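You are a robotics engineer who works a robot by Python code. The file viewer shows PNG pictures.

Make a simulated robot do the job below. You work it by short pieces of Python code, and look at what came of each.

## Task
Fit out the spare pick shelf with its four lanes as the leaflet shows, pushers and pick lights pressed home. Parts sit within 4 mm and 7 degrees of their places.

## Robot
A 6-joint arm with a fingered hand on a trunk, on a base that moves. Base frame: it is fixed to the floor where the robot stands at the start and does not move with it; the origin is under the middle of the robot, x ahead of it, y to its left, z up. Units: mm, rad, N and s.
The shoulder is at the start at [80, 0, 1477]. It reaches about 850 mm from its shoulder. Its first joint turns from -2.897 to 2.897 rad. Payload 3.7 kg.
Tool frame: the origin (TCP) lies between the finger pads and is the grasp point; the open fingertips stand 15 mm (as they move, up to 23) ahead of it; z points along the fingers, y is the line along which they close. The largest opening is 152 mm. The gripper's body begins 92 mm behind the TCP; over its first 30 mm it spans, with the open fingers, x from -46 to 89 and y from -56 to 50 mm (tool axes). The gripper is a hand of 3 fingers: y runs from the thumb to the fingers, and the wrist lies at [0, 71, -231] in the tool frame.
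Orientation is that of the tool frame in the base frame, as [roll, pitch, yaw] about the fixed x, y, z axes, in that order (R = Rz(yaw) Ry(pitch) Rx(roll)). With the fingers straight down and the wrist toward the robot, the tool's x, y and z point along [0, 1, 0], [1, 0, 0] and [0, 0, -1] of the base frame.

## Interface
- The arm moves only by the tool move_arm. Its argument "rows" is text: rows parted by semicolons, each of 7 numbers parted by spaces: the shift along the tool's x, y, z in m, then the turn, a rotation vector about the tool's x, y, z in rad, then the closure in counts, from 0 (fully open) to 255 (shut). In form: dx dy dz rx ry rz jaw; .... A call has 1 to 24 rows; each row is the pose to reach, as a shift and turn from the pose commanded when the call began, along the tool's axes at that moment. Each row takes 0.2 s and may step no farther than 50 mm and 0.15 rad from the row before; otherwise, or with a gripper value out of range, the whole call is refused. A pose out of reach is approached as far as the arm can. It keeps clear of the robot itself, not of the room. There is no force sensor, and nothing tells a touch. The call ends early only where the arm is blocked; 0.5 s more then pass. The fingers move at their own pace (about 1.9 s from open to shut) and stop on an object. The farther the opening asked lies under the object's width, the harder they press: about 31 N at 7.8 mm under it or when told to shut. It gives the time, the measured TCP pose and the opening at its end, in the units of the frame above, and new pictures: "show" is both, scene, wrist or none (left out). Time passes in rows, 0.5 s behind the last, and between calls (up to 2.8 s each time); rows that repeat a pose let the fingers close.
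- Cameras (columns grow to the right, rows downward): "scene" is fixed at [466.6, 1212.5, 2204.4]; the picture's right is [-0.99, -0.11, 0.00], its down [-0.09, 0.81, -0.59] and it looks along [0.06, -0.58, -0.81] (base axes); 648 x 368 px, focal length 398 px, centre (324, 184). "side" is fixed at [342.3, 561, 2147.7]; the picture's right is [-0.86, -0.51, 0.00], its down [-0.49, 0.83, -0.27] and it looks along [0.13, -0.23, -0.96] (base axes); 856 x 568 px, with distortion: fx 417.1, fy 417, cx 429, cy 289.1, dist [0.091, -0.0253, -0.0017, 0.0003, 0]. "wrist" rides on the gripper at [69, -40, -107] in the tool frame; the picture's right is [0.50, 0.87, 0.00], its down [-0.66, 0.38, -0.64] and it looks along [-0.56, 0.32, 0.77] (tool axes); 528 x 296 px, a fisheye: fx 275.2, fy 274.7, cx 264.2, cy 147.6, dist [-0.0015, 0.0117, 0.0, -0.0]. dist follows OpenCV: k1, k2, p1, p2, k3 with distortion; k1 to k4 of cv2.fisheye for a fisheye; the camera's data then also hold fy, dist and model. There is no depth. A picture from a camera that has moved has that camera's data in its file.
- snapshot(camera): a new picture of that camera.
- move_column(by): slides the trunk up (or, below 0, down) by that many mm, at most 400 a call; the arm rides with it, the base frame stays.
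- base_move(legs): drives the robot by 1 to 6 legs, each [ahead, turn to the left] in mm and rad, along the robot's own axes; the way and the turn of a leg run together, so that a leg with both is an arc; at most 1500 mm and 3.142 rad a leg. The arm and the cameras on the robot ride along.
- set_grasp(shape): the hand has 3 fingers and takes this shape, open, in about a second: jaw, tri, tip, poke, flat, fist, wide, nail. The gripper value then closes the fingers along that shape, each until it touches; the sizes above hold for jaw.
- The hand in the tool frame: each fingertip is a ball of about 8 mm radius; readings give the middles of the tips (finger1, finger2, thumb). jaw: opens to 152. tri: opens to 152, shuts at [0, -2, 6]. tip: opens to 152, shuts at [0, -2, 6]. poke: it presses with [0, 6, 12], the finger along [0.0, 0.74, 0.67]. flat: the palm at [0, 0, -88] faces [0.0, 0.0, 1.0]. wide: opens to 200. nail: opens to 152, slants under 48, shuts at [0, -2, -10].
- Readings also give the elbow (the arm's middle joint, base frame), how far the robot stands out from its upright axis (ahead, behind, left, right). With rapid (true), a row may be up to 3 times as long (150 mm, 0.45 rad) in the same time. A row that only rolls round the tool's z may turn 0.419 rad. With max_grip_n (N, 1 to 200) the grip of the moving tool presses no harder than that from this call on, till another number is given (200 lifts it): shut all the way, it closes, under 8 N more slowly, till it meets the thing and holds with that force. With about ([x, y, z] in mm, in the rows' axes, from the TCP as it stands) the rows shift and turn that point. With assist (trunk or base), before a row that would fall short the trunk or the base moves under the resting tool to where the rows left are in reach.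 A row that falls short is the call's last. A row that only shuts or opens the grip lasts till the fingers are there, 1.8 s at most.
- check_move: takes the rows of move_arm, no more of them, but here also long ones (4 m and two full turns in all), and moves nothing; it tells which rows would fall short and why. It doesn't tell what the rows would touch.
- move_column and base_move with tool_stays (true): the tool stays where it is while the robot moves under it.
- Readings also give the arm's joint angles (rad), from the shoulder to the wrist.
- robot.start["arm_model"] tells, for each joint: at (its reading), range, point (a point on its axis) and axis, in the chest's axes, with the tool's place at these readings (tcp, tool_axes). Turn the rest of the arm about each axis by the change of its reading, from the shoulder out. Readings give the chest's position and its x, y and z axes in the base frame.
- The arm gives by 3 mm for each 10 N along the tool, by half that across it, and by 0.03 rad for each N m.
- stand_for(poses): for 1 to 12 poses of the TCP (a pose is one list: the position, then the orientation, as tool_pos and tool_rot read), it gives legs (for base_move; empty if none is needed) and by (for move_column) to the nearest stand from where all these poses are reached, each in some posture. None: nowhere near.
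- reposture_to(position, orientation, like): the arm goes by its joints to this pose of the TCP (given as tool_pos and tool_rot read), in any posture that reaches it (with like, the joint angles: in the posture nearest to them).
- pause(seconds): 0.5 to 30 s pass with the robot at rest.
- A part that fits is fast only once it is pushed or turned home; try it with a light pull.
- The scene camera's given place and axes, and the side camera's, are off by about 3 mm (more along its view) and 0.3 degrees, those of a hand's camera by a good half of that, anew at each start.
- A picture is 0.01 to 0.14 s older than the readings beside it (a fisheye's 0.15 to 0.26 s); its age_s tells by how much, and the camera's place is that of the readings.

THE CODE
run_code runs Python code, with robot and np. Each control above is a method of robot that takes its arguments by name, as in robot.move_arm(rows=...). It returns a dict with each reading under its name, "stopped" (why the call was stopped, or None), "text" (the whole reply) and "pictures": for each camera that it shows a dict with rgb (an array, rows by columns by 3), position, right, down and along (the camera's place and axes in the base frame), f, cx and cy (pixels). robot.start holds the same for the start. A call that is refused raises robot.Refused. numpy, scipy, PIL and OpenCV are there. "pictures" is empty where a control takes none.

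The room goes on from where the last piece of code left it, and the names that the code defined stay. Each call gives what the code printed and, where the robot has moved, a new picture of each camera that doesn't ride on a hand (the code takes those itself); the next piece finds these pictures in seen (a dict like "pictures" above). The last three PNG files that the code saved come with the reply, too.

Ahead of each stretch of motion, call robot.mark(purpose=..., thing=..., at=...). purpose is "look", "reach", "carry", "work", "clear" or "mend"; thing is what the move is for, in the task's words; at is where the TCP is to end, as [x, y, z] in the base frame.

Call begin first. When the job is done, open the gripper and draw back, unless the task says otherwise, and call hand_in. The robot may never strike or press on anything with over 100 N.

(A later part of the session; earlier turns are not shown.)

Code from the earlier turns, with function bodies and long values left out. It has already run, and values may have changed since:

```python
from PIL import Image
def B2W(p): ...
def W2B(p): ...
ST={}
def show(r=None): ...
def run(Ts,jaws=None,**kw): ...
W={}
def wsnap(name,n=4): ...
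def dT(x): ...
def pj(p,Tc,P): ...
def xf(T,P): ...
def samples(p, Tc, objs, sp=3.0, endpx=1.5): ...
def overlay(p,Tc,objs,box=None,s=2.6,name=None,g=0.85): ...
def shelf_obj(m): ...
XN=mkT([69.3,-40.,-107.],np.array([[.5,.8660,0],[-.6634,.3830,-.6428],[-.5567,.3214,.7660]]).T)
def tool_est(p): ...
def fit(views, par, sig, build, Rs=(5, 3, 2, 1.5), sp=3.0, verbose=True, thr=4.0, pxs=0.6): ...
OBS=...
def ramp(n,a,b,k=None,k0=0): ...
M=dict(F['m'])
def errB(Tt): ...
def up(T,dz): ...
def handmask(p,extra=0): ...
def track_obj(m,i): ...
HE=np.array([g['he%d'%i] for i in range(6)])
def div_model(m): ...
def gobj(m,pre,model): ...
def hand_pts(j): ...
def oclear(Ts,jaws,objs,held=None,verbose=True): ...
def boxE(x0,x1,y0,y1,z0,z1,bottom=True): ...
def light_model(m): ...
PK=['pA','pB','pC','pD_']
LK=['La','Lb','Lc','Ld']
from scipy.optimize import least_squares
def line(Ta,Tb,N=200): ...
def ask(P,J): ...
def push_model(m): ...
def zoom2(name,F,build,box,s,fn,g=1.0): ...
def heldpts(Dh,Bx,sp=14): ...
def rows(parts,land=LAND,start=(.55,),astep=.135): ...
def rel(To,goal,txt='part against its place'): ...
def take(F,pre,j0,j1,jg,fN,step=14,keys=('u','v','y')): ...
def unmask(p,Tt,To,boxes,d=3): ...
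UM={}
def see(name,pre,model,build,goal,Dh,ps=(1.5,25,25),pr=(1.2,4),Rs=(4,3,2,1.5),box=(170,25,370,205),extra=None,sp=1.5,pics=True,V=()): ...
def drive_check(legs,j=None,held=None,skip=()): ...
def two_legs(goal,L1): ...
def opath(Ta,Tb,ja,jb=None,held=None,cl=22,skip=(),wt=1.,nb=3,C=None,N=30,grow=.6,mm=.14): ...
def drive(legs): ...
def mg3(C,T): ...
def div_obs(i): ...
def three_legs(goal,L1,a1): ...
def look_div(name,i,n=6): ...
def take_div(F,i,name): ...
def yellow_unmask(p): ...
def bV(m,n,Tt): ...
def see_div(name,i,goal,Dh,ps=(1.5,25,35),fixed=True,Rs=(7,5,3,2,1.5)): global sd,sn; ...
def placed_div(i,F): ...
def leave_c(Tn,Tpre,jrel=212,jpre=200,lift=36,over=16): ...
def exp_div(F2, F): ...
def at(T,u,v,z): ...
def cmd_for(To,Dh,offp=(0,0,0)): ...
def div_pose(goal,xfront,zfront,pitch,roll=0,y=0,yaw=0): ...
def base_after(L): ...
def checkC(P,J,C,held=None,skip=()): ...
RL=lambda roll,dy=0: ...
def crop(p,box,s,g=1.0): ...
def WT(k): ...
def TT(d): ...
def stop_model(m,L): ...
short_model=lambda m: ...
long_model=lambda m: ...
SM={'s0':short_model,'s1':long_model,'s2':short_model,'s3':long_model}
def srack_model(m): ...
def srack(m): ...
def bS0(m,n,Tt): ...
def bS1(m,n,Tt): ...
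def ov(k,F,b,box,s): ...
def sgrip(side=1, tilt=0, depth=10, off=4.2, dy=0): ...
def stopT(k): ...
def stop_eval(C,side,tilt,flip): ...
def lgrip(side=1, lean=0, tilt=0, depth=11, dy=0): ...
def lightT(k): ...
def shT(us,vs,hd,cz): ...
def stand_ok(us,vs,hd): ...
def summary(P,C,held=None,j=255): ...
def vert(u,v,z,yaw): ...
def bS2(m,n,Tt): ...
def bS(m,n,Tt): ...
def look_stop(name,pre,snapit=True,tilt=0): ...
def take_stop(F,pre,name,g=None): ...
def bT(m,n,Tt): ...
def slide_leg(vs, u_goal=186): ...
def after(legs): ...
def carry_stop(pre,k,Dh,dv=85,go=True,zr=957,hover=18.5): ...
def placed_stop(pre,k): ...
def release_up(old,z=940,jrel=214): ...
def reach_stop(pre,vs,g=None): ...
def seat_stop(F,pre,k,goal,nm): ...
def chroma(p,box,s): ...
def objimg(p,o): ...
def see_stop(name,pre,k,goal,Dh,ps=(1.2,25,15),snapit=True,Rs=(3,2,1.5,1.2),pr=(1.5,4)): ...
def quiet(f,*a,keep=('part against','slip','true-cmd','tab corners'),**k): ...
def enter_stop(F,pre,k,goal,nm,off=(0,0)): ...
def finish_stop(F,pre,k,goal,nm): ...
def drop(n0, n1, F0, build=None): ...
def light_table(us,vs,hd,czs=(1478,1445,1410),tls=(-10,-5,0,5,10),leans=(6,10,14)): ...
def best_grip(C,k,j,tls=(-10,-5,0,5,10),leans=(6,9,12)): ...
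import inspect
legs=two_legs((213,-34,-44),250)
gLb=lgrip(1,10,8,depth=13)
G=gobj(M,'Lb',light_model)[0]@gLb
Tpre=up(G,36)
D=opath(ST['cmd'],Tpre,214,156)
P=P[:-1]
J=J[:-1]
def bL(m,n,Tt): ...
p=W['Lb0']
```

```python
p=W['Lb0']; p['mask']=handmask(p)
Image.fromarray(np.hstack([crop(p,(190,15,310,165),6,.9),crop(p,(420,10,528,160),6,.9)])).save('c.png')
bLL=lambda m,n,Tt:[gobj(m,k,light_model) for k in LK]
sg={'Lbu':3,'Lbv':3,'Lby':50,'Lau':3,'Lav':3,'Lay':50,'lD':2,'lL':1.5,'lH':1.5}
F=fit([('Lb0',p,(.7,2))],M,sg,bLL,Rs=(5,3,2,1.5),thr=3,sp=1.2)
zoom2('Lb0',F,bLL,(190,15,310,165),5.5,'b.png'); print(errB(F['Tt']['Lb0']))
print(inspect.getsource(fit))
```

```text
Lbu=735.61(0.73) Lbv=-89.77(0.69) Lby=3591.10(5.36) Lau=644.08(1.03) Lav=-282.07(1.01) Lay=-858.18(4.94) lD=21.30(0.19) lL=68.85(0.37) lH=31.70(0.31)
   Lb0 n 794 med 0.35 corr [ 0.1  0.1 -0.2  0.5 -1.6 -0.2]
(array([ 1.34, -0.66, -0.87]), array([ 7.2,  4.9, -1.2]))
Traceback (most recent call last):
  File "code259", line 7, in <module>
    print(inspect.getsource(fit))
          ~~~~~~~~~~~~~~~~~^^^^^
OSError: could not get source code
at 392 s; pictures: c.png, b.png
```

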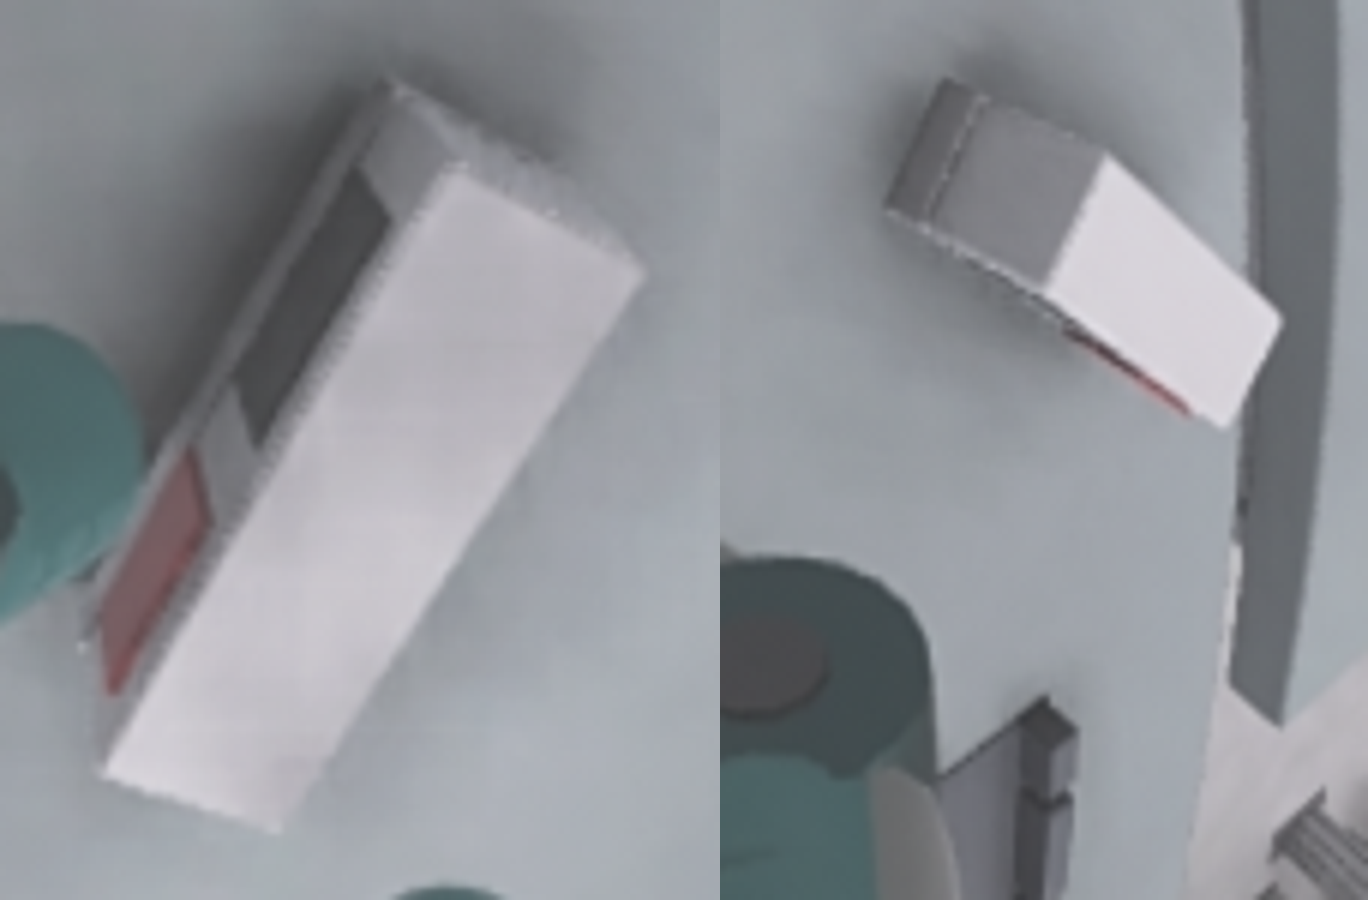

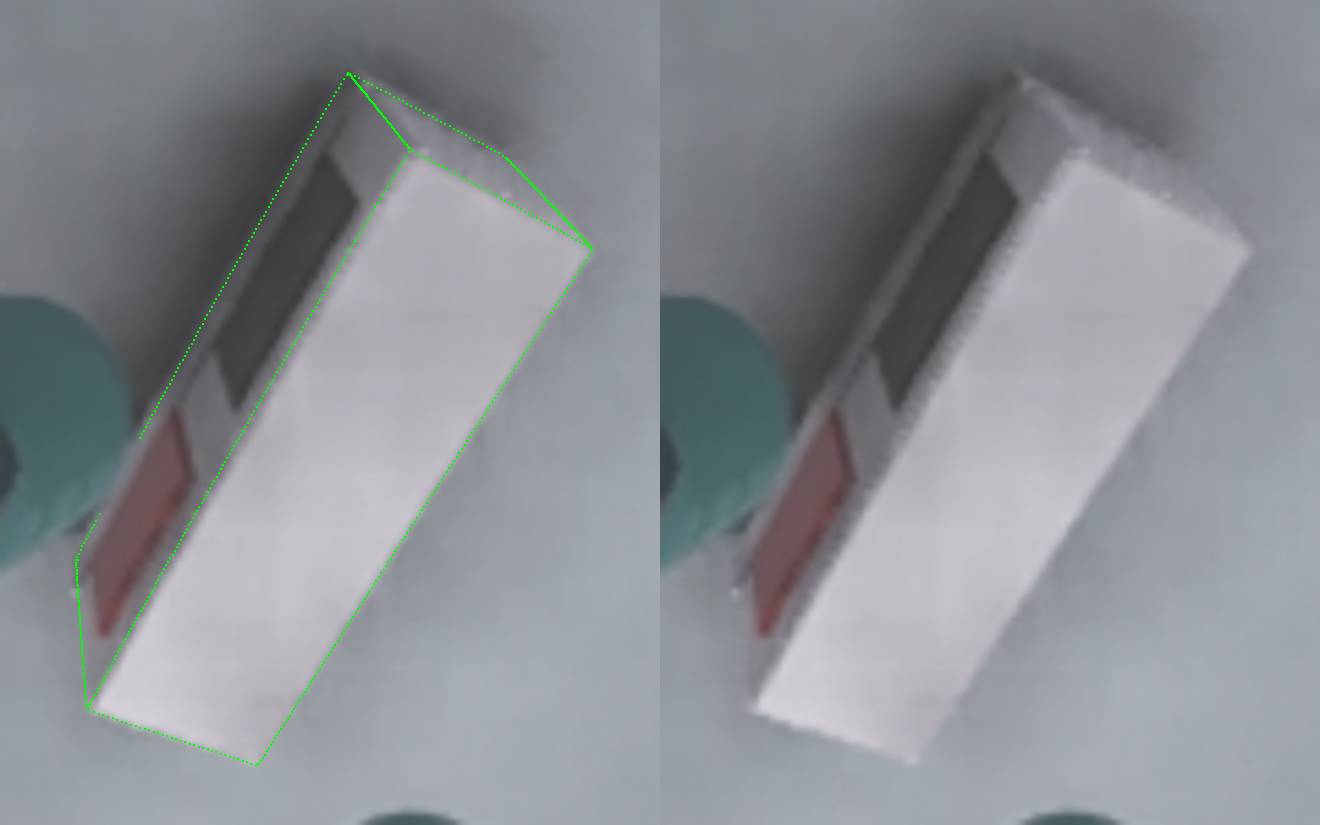

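```python
Tc=F['Tc']['Lb0']; To=gobj(F['m'],'Lb',light_model)[0]
def onface(px,x):
    f=lambda a:pj(p,Tc,xf(To,np.array([[x,a[0],a[1]]])))[0]-np.array(px)
    return least_squares(f,[0,15]).x.round(1)
for nm,pts,x in[('disp',[(360,168),(390,218),(257,448),(233,385)],-11),('btn',[(190,450),(208,522),(113,695),(97,620)],-12.5),('seam',[(385,115),(300,265),(195,440)],-11)]:
    print(nm,[onface((190+a/6-.5,15+b/6-.5),x).tolist() for a,b in pts])
print(boxE(0,1,0,2,0,3))
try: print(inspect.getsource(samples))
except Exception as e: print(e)
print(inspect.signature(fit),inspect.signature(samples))
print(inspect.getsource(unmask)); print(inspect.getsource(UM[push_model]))
```

```text
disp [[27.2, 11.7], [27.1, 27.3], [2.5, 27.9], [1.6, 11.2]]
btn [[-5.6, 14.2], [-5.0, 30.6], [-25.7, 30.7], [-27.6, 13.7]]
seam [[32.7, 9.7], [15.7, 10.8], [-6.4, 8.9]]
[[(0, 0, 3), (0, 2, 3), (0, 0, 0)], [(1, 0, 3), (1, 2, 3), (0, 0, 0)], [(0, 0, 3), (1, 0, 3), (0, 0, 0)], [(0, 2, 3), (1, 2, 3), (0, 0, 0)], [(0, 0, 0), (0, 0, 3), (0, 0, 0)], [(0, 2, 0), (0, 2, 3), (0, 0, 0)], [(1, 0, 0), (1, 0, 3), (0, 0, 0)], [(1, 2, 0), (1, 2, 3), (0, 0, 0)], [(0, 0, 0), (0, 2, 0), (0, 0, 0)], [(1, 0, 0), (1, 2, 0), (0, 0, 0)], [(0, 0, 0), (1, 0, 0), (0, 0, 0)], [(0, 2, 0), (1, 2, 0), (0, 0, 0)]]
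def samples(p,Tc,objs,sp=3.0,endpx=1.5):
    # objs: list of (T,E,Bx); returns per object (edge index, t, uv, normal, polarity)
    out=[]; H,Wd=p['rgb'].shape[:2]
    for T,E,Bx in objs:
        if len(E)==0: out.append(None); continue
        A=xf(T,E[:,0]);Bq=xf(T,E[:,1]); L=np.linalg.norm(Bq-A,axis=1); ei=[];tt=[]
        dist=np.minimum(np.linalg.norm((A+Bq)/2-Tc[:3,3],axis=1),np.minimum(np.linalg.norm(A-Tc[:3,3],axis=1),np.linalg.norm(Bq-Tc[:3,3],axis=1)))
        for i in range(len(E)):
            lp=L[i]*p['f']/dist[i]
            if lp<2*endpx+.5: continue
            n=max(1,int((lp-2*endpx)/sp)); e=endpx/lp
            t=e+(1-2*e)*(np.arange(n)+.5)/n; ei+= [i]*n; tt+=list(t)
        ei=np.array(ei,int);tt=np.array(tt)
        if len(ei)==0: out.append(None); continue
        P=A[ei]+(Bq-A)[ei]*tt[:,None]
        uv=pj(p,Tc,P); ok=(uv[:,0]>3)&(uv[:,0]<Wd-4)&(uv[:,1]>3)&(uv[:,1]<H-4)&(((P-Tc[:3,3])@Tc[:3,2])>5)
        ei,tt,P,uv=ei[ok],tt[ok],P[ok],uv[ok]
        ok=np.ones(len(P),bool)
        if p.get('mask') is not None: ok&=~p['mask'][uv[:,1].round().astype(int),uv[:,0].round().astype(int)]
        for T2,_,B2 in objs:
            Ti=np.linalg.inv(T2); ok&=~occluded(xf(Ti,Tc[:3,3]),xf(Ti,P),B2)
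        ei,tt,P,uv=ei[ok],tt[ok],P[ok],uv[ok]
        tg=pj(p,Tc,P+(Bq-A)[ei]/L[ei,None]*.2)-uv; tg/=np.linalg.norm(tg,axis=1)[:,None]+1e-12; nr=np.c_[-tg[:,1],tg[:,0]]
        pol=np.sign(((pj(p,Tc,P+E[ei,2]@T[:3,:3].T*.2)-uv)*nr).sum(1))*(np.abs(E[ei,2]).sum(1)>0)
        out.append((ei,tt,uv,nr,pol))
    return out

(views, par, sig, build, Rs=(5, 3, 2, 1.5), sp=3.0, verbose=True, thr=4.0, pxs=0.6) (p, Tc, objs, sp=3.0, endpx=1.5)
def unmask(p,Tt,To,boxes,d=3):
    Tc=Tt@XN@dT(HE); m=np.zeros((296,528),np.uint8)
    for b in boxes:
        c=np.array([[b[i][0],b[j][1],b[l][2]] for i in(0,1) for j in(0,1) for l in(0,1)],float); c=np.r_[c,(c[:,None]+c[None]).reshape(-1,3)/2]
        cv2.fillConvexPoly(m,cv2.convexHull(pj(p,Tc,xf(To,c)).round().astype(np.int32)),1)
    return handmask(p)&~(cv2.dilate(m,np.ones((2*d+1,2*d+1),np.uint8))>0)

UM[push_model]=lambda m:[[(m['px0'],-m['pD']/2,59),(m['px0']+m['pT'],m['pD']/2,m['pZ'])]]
at 392 s; pictures: none, as the robot has not moved
```

```python
def light_model(m):
    a=m['lD']/2;b=m['lL']/2;h=m['lH']; r=m['lr']; Z=(0,0,0); E=[]
    # top edges are rounded: effective edges lie a little inside
    for s in(-1,1):
        E+=[[(s*(a-r),-b+1,h-r),(s*(a-r),b-1,h-r),Z],[(-a+1,s*(b-r),h-r),(a-1,s*(b-r),h-r),Z],[(s*a,-b,0),(s*a,b,0),Z],[(-a,s*b,0),(a,s*b,0),Z]]
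        for t in(-1,1): E+=[[(s*(a-r),t*(b-r),0),(s*(a-r),t*(b-r),h-1),Z]]
    for x,y0,y1,z0,z1 in[(-a-.2,m['ldy0'],m['ldy1'],m['ldz0'],m['ldz1']),(-a-m['lbx'],m['lby0'],m['lby1'],m['ldz0'],m['ldz1'])]:
        E+=[[(x,y0,z0),(x,y1,z0),Z],[(x,y0,z1),(x,y1,z1),Z],[(x,y0,z0),(x,y0,z1),Z],[(x,y1,z0),(x,y1,z1),Z]]
    return np.array(E,float),np.array([[(-a+r,-b+r,0),(a-r,b-r,h-r)]],float)
M.update(lr=.35,ldy0=2,ldy1=27,ldz0=11.5,ldz1=27.5,lby0=-27,lby1=-6,lbx=.3)
m=dict(M); m.update({k:F['m'][k] for k in sg}); m.update(lD=22,lL=70,lH=31)
sg2=dict(sg); sg2.update(lD=.5,lL=.7,ldy0=2,ldy1=2,ldz0=2,ldz1=2,lby0=2,lby1=2,lbx=.5,lr=.2)
F=fit([('Lb0',p,(1.,2.5))],m,sg2,bLL,Rs=(3,2,1.5,1.2),thr=3,sp=1.2)
zoom2('Lb0',F,bLL,(190,15,310,165),5.5,'b.png'); print(errB(F['Tt']['Lb0']))
zoom2('Lb0',F,bLL,(430,10,528,100),7,'a.png')
```

```text
Lbu=735.40(0.95) Lbv=-89.64(0.93) Lby=3582.95(4.86) Lau=644.39(1.25) Lav=-282.59(1.23) Lay=-857.02(4.51) lD=21.85(0.22) lL=69.79(0.40) lH=31.92(0.33) ldy0=1.90(0.27) ldy1=27.07(0.25) ldz0=8.16(0.67) ldz1=28.19(0.55) lby0=-28.90(0.49) lby1=-5.88(0.35) lbx=0.35(0.15) lr=0.48(0.11)
   Lb0 n 1132 med 0.29 corr [-0.   0.  -0.1 -0.1 -2.4 -0.4]
(array([ 1.32, -0.55, -1.07]), array([ 7.6,  5.8, -1.2]))
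at 392 s; pictures: b.png, a.png
```

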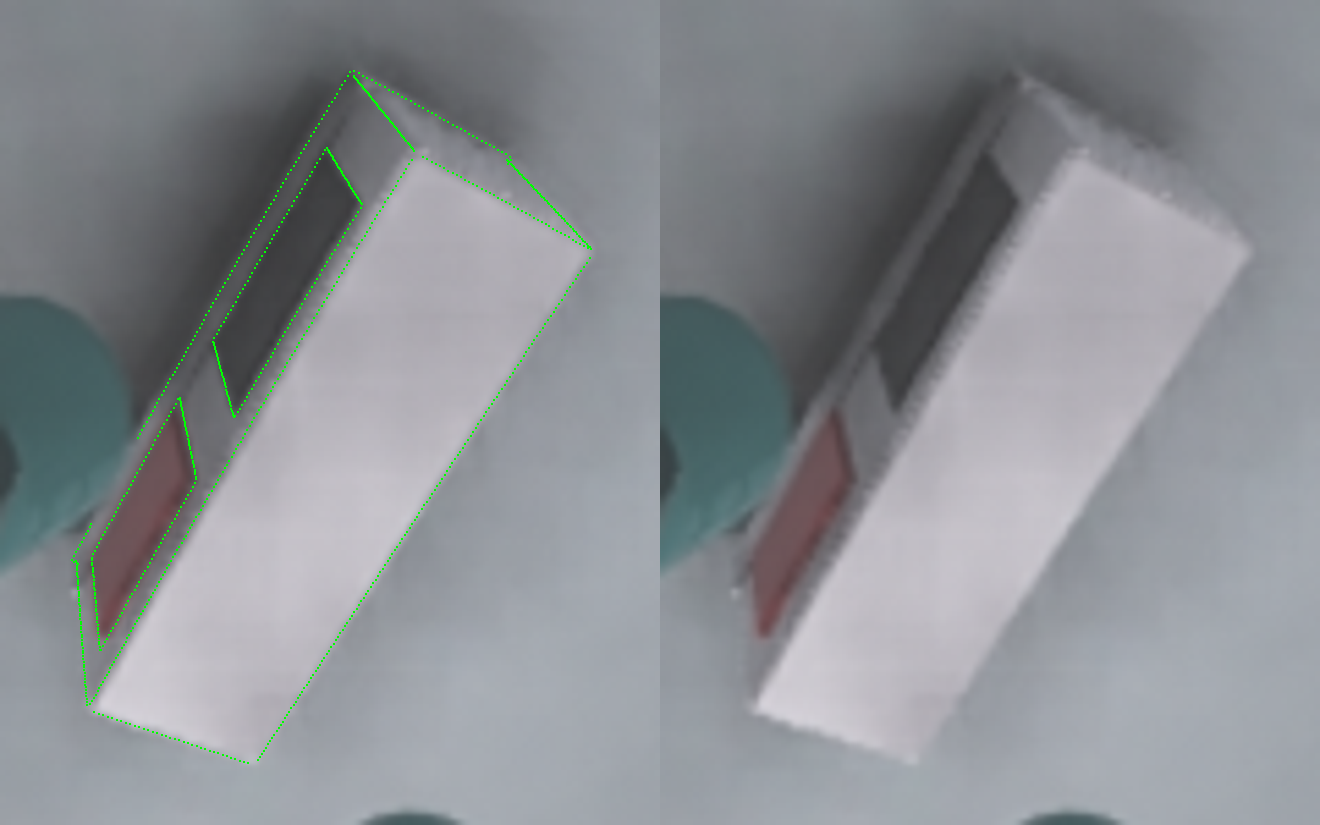

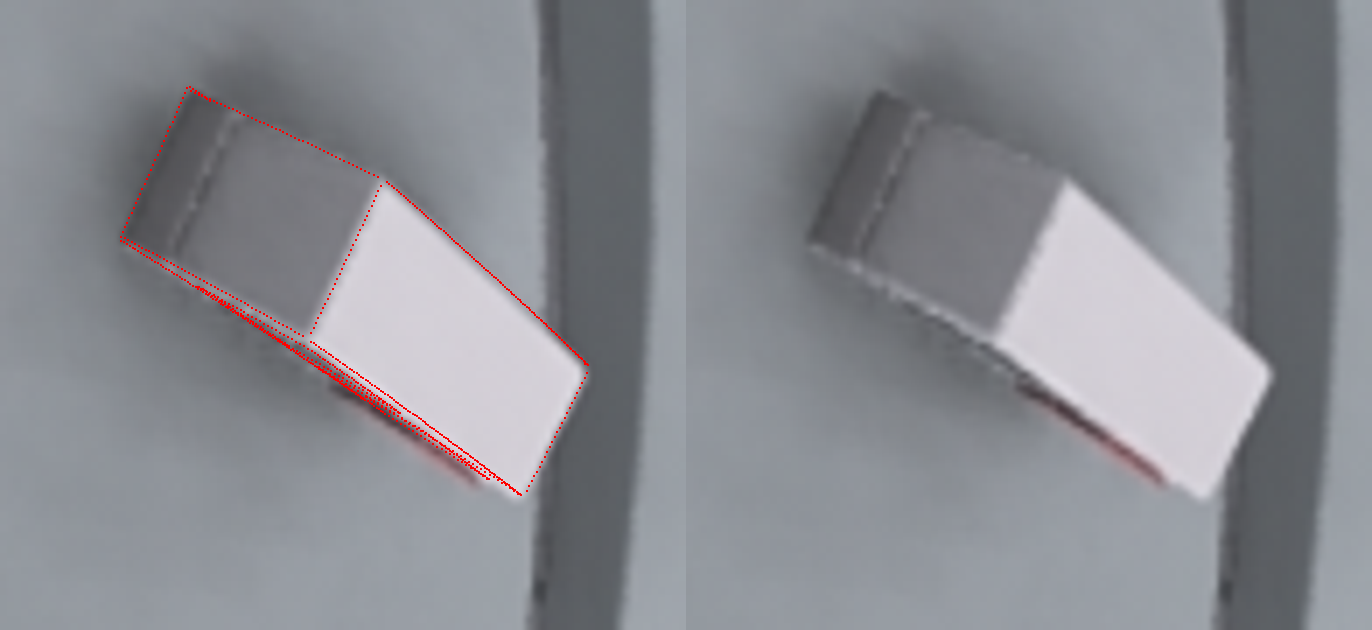

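```python
def light_body(m):
    a=m['lD']/2;b=m['lL']/2;h=m['lH']; r=m['lr']; Z=(0,0,0); E=[]
    for s in(-1,1):
        E+=[[(s*(a-r),-b+1,h-r),(s*(a-r),b-1,h-r),Z],[(-a+1,s*(b-r),h-r),(a-1,s*(b-r),h-r),Z],[(s*a,-b,0),(s*a,b,0),Z],[(-a,s*b,0),(a,s*b,0),Z]]
        for t in(-1,1): E+=[[(s*(a-r),t*(b-r),0),(s*(a-r),t*(b-r),h-1),Z]]
    return np.array(E,float),np.array([[(-a+r,-b+r,0),(a-r,b-r,h-r)]],float)
def light_model(m):
    E,Bx=light_body(m); a=m['lD']/2; Z=(0,0,0); E=E.tolist()
    for x,y0,y1,z0,z1 in[(-a-.2,m['ldy0'],m['ldy1'],m['ldz0'],m['ldz1']),(-a-m['lbx'],m['lby0'],m['lby1'],m['lbz0'],m['lbz1'])]:
        E+=[[(x,y0,z0),(x,y1,z0),Z],[(x,y0,z0),(x,y0,z1),Z],[(x,y1,z0),(x,y1,z1),Z]]
    E+=[[(-a-.2,m['ldy0'],m['ldz1']),(-a-.2,m['ldy1'],m['ldz1']),Z],[(-a,m['lby0'],m['lbz1']),(-a,m['lby1'],m['lbz1']),Z]]
    return np.array(E,float),Bx
m=dict(F['m']); m.update(lbx=1.5,lbz0=13,lbz1=27,ldz0=11,ldz1=27.5,lby0=-27,lby1=-6.5,Lau=645.4,Lav=-282.5)
bL1=lambda m,n,Tt:[gobj(m,'Lb',light_model),gobj(m,'La',light_body)]
sg3=dict(sg2); sg3.update(lbz0=2,lbz1=2,lbx=.2,lr=.1)
F=fit([('Lb0',p,(1.,2.5))],m,sg3,bL1,Rs=(2,1.5,1.2,1.2),thr=3,sp=1.2)
zoom2('Lb0',F,bL1,(190,15,310,165),5.5,'b.png'); print(errB(F['Tt']['Lb0']))
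zoom2('Lb0',F,bL1,(430,10,528,100),7,'a.png')
```

```text
Lbu=735.58(0.95) Lbv=-89.78(0.93) Lby=3586.64(5.22) Lau=644.38(1.25) Lav=-282.11(1.24) Lay=-873.78(5.04) lD=21.93(0.21) lL=69.73(0.39) lH=31.98(0.33) ldy0=1.93(0.27) ldy1=27.12(0.25) ldz0=8.69(0.75) ldz1=28.36(0.58) lby0=-27.00(0.55) lby1=-6.51(0.46) lbx=1.55(0.19) lr=0.52(0.08) lbz0=11.60(0.91) lbz1=27.14(0.66)
   Lb0 n 987 med 0.24 corr [ 0.1 -0.1  0.1  0.6 -1.6 -0.4]
(array([ 1.43, -0.62, -1.2 ]), array([ 7.2,  4.8, -1. ]))
at 392 s; pictures: b.png, a.png
```

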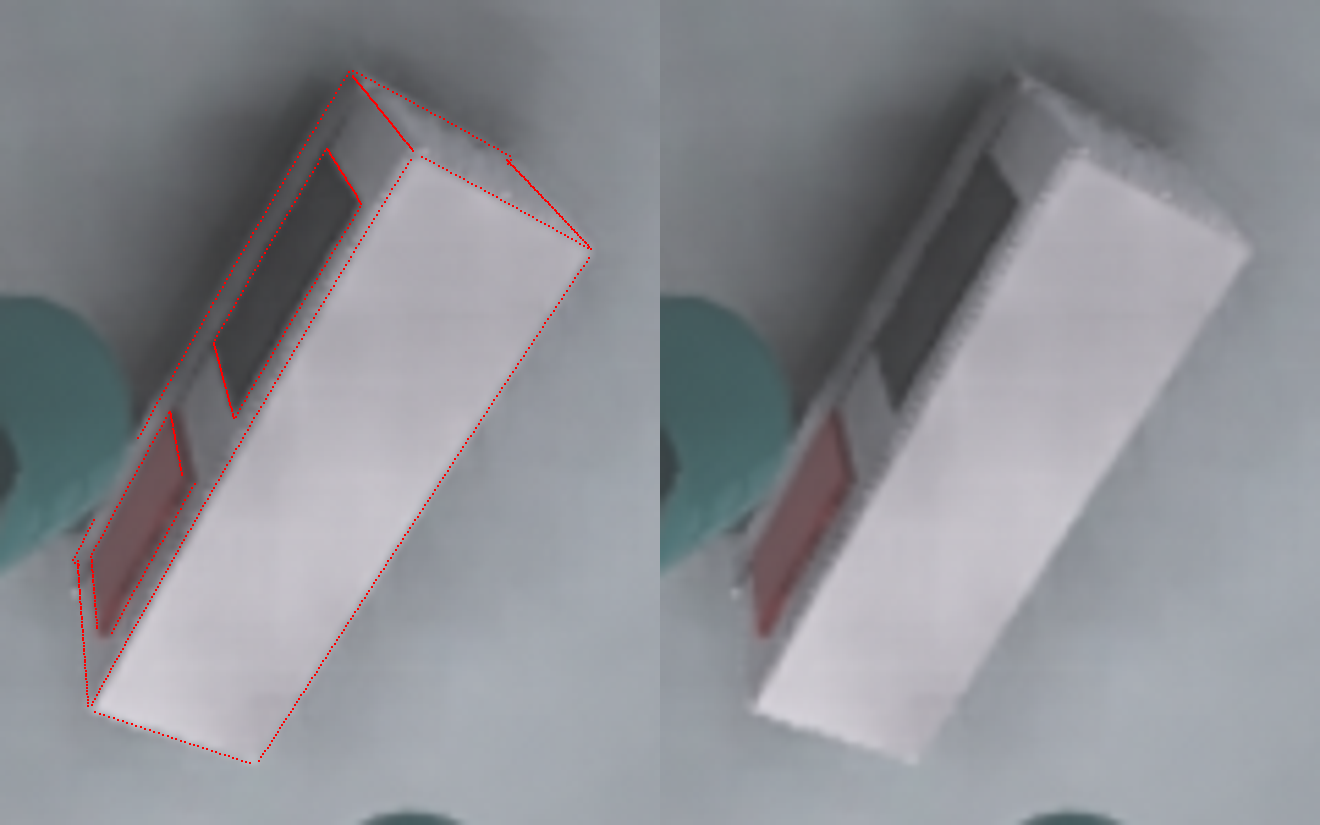

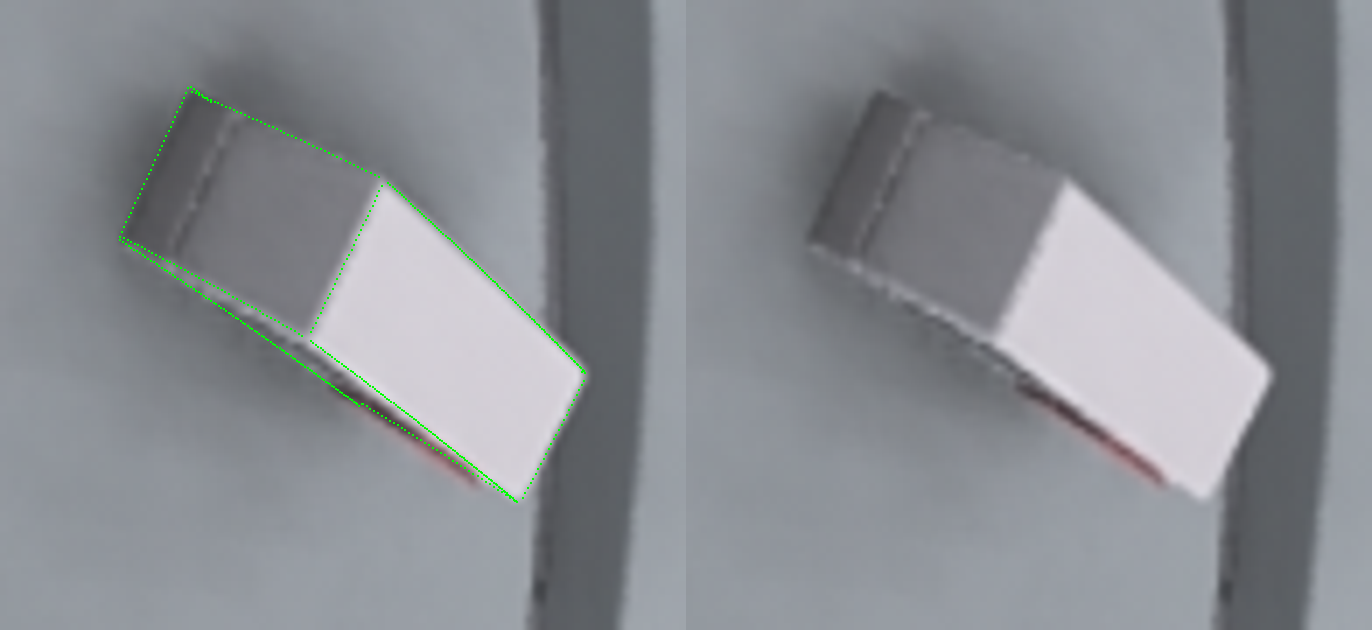

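```python
M.update({k:F['m'][k] for k in sg3}); M.update(lD=22,lL=69.9,lH=32)
UM[light_model]=lambda m:[[(-11,-35,31.9),(11,35,32)]]
F['Tn']=F['Tt']['Lb0']; gLb=lgrip(1,10,8,depth=13.5,dy=1); F['G']=gobj(F['m'],'Lb',light_model)[0]@gLb; rel(F['Tn'],F['G'],'hand against the grip')
print(W2B(xf(F['G'],hand_pts(160)[[0,7,14],:3])).round(1))
robot.mark(purpose='reach',thing='pick light',at=F['G'][:3,3].round().tolist())
Tg=take(F,'Lb',156,165,255,30)
wsnap('Lb1',6); Image.fromarray(crop(W['Lb1'],(0,0,528,296),2.4,.85)).save('c.png')
Dh0=np.linalg.inv(gLb)
F1=see('Lb1','Lb',light_model,bL1,gobj(M,'Lb',light_model)[0],Dh0,ps=(1.5,40,40))
```

```text
hand against the grip mm [  4.54   3.67 -33.47] mrad [  1.6  -5.3 -19.7]
[[ 728.3 -129.4  846.9]
 [ 699.7  -73.   838.1]
 [ 763.1  -77.8  832.9]]
m0.41 q4 0.94 q6 -0.81 q7 2.60
t 394.9 at [730.4 -92.3 845.5] meas-cmd [ 1.  -0.8 -0.8] [-1. -0. -1.] open 27.9 chest 1478.4
t 394.9 stopped None tcpB [730.4 -92.3 845.5] rot [2.966, -0.147, -1.292] open 27.9 q [-0.771, 0.408, 0.0, 0.92, 0.138, -0.803, 2.59]
  tips [[18.9, 11.4, 7.4], [-19.0, 11.5, 6.6], [-0.2, -25.9, 7.3]] base [217.5 -34. ] -42.5 chest z 1478.4
Lbu=736.25(0.62) Lbv=-89.49(0.64) Lbz=821.46(0.64) Lby=-2667.95(3.85) Lbry=-5.22(6.75) Lbrx=-0.06(6.54)
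   Lb1 n 844 med 0.33 corr [ 0.9 -0.5 -0.2  0.2 -2.2 -3. ]
part against its place mm [-0.72  0.02  0.66] mrad [ 0.  -5.2 28.6]
slip in hand mm [ 0.14  0.15 -0.03] mrad [-5.6 -4.7 24.8]
true-cmd (array([ 2.12, -0.03, -0.51]), array([2.1, 2.6, 2.9]))
at 395 s; pictures: scene, side, c.png, a.png, b.png
```

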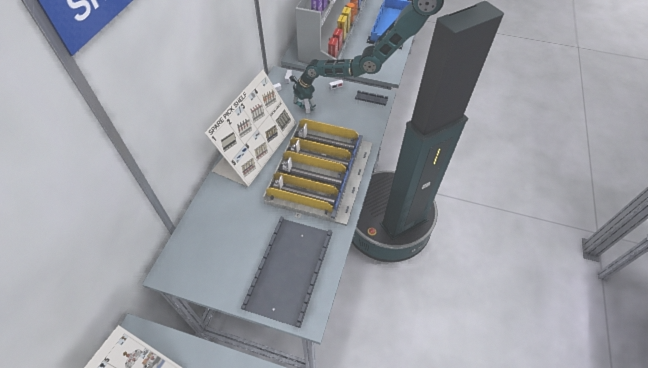

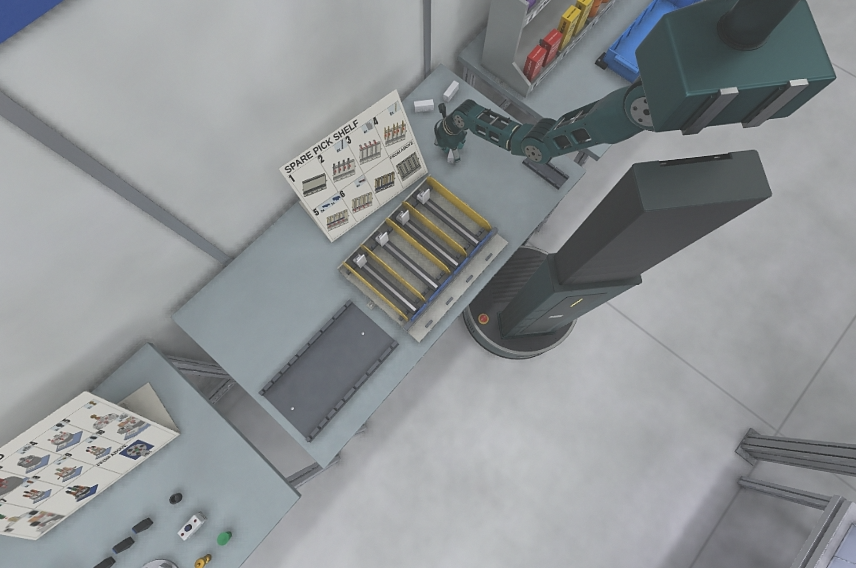

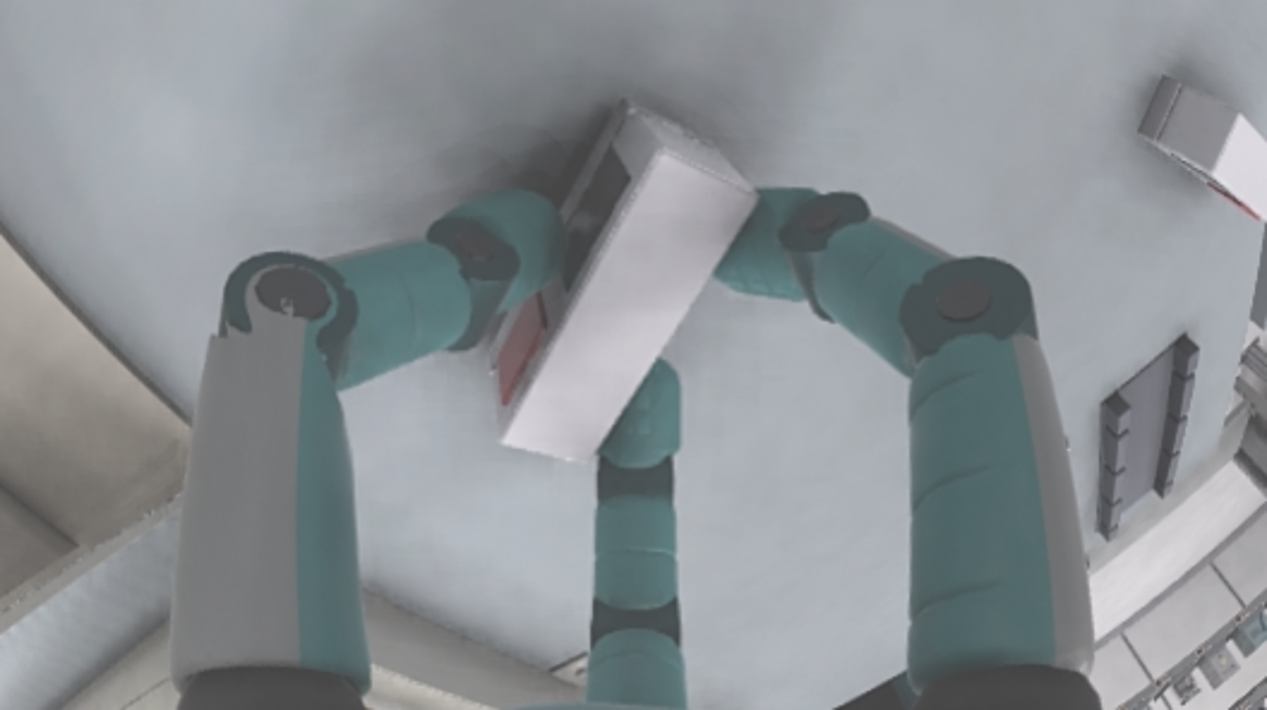

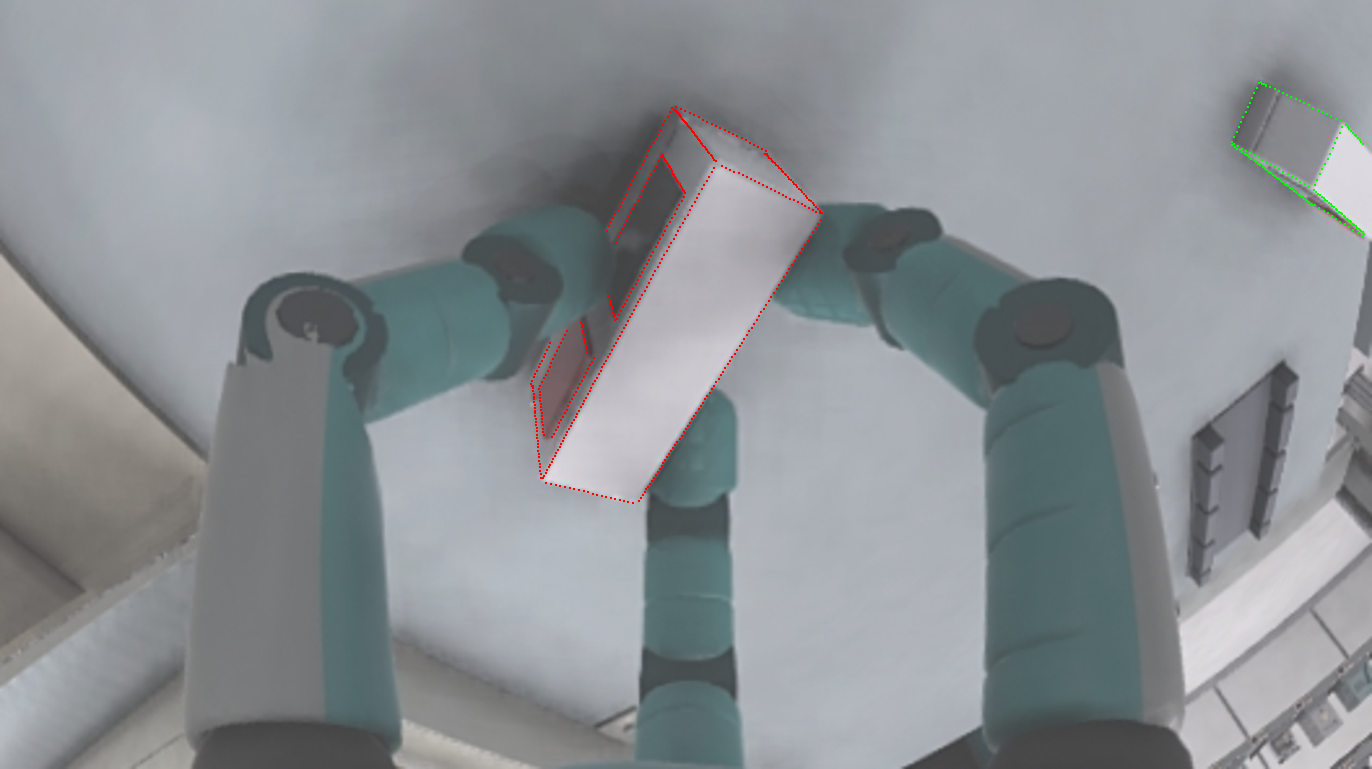

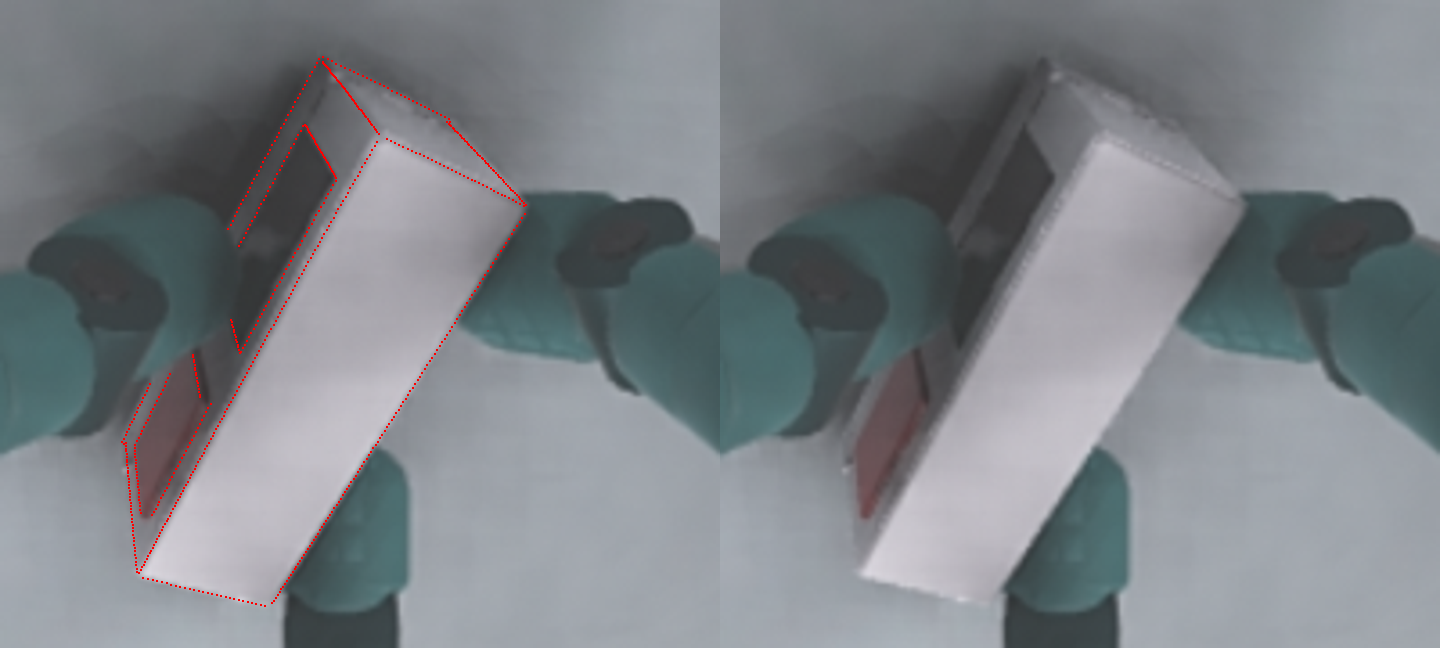

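```python
Dh=F1['Dh']; goal=lightT(3); Tpl=goal@np.linalg.inv(Dh)
near=lambda k:[gobj(M,s,SM[s]) for s in SM]+[gobj(M,'d%d'%i,div_model) for i in range(5)]
o=oclear([up(Tpl,z) for z in(60,45,30,20,13,7,0,-3)],197,near(3),verbose=False); print(o.min(1).round(1),o.argmin(1))
def carry_light(pre,Dh,goal,lift=16,back=14,over=34,hover=13,astep=.2,off=(0,0,0),**kw):
    HP=heldpts(Dh,light_body(M)[1]); OBS.pop(pre,None); Tpl=goal@np.linalg.inv(Dh); Tpl[:3,3]+=B2W(off); Ta=up(ST['cmd'],lift)
    Tb=up(Tpl,over); Tb[:3,3]+=B2W([-back,0,0]); Tc_=up(Tpl,hover); Tc_[:3,3]+=B2W([-1.5,0,0])
    kw.setdefault('grow',.35); D=opath(Ta,Tb,197,held=HP,**kw)
    return rows([(line(ST['cmd'],Ta),16),(D,46),(line(Tb,Tc_),16)],astep=astep),HP,Tpl
P,HP,Tpl=carry_light('Lb',Dh,goal)
checkC(P,197,ST['C'],HP); summary(P,ST['C'],HP,197); ask(P,255)
```

```text
[17.4 12.7 10.7  8.9  7.4  6.3  5.5  4.4] [1 1 1 1 1 1 1 1]
0 [729. -92. 855.] tilt 13 m 0.40 [-0.77  0.39  0.99  0.13 -0.85  2.6 ] 8 bench
1 [724. -76. 876.] tilt 13 m 0.47 [-0.81  0.33  1.16  0.15 -0.96  2.53] 29 bench
2 [712. -51. 900.] tilt 15 m 0.60 [-0.87  0.28  1.33  0.19 -1.11  2.4 ] 40 leaflet
3 [706. -33. 921.] tilt 17 m 0.73 [-0.91  0.29  1.4   0.22 -1.27  2.27] 46 leaflet
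4 [705. -20. 939.] tilt 20 m 0.59 [-0.95  0.35  1.39  0.23 -1.42  2.16] 45 d0
5 [704.  -7. 954.] tilt 23 m 0.44 [-0.99  0.41  1.35  0.24 -1.56  2.05] 45 d0
6 [697.  12. 966.] tilt 25 m 0.32 [-1.04  0.45  1.33  0.26 -1.69  1.94] 43 d0
7 [680.  36. 970.] tilt 24 m 0.23 [-1.1   0.43  1.38  0.28 -1.78  1.84] 31 d0
8 [650.  63. 966.] tilt 23 m 0.17 [-1.18  0.35  1.49  0.32 -1.84  1.74] 21 d0
9 [612.  86. 960.] tilt 21 m 0.14 [-1.26  0.24  1.64  0.36 -1.86  1.65] 23 d0
10 [570. 102. 957.] tilt 19 m 0.14 [-1.33  0.12  1.79  0.39 -1.87  1.57] 22 d0
11 [526. 113. 957.] tilt 19 m 0.14 [-1.4  -0.    1.93  0.43 -1.87  1.49] 22 d0
12 [482. 119. 959.] tilt 19 m 0.15 [-1.47 -0.12  2.06  0.47 -1.86  1.4 ] 24 d0
13 [438. 122. 958.] tilt 20 m 0.16 [-1.55 -0.23  2.14  0.5  -1.85  1.29] 25 d0
14 [404. 126. 936.] tilt 18 m 0.16 [-1.62 -0.26  2.08  0.52 -1.85  1.16] 20 s1
15 [383. 131. 896.] tilt 13 m 0.15 [-1.67 -0.21  1.9   0.52 -1.86  1.02] 24 s1
16 [388. 131. 881.] tilt 13 m 0.17 [-1.65 -0.19  1.82  0.51 -1.83  0.96] 12 ledge
17 [392. 131. 874.] tilt 13 m 0.19 [-1.64 -0.18  1.79  0.51 -1.82  0.93] 5 ledge
18 [394. 131. 872.] tilt 13 m 0.19 [-1.64 -0.18  1.78  0.51 -1.82  0.93] 3 ledge
19 [394. 131. 872.] tilt 13 m 0.19 [-1.64 -0.18  1.78  0.5  -1.81  0.93] 3 ledge
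20 [394. 131. 872.] tilt 13 m 0.19 [-1.64 -0.18  1.78  0.5  -1.81  0.93] 3 ledge
rows 21 len 565 turn 2.8 max tilt 25 max u 729 min m 0.14 joint travel [0.9 1.1 1.6 0.4 1.1 1.7] clear 20 s1
every row is in reach
fingertips at the last pose, as now bent (base frame): [[428.0, 70.0, 868.0], [421.0, 34.0, 863.0], [389.0, 60.0, 860.0]]
at 395 s; pictures: scene, side
```

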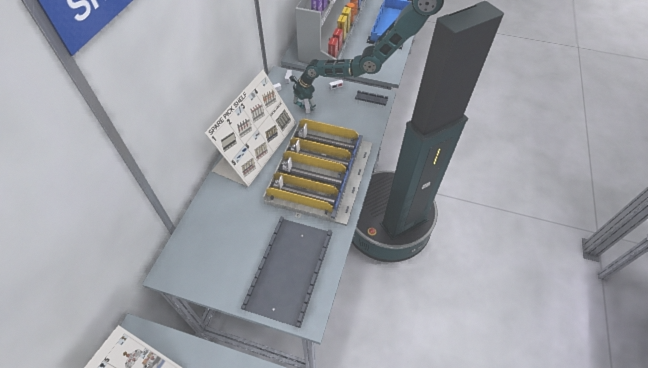

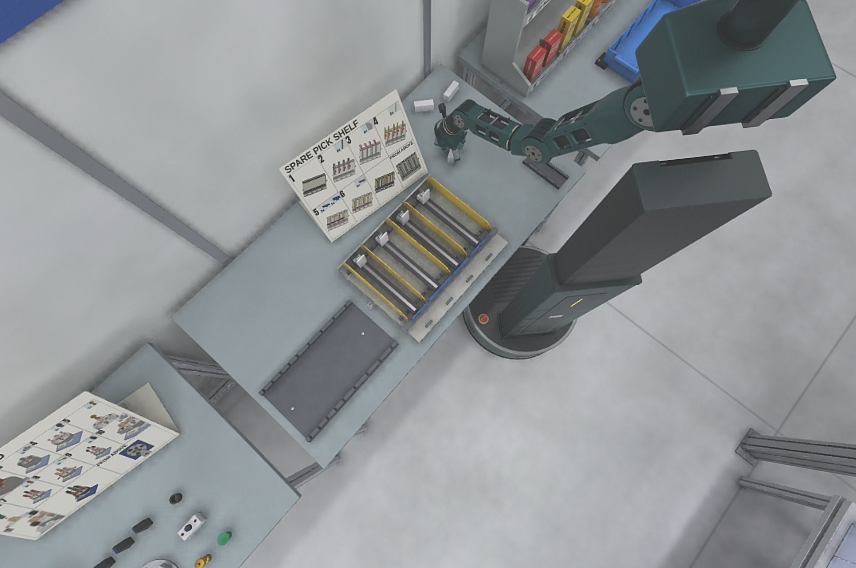

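```python
P,HP,Tpl=carry_light('Lb',Dh,goal,cl=28,off=(-1,0,0),hover=14,astep=.19)
P=P[:-2]+[P[-1]]
summary(P,ST['C'],HP,197); t=ask(P,255)
assert 'every row is in reach' in t and len(P)<=24
robot.mark(purpose='carry',thing='pick light',at=Tpl[:3,3].round().tolist())
run(P,255,rapid=True); show()
def bLT(m,n,Tt): return [shelf_obj(m)]+[track_obj(m,i) for i in range(4)]+[gobj(m,'d%d'%i,div_model) for i in range(5)]+[gobj(m,k,SM[k]) for k in SM]+[gobj(m,k,light_model) for k in LK]
wsnap('Lb2',6); Image.fromarray(crop(W['Lb2'],(0,0,528,296),2.4,.85)).save('c.png')
F2=see('Lb2','Lb',light_model,bLT,goal,Dh,ps=(1.,25,25))
```

```text
rows 20 len 507 turn 2.7 max tilt 13 max u 729 min m 0.14 joint travel [0.9 0.8 1.6 0.9 1.1 1.7] clear 28 d0
every row is in reach
fingertips at the last pose, as now bent (base frame): [[427.0, 71.0, 869.0], [420.0, 34.0, 864.0], [388.0, 60.0, 861.0]]
t 399.2 at [393.3 131.1 873.2] meas-cmd [ 0.7 -0.3  0.6] [-3.  4.  1.] open 23.2 chest 1478.4
t 399.2 stopped None tcpB [393.3 131.1 873.2] rot [2.974, -0.14, 1.378] open 23.2 q [-1.632, -0.178, 0.0, 1.778, 0.506, -1.824, 0.927]
  tips [[5.1, 2.7, 2.0], [-5.1, 2.2, 2.5], [0.4, -28.8, 6.7]] base [217.5 -34. ] -42.5 chest z 1478.4
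Lbu=386.31(0.19) Lbv=130.34(0.18) Lbz=847.85(0.35) Lby=-3.98(3.55) Lbry=-51.45(10.25) Lbrx=3.36(5.86)
   Lb2 n 3891 med 0.27 corr [-1.5 -0.7  1.3 -1.3  3.6  0.1]
part against its place mm [-3.58 -1.41 13.65] mrad [  3.3 -51.5  -1.7]
slip in hand mm [-2.1   0.15  1.08] mrad [  3.3 -54.1  -2.8]
true-cmd (array([ 1.09, -1.55, -1.45]), array([0. , 2.6, 1.1]))
at 399 s; pictures: scene, side, c.png, a.png, b.png
```

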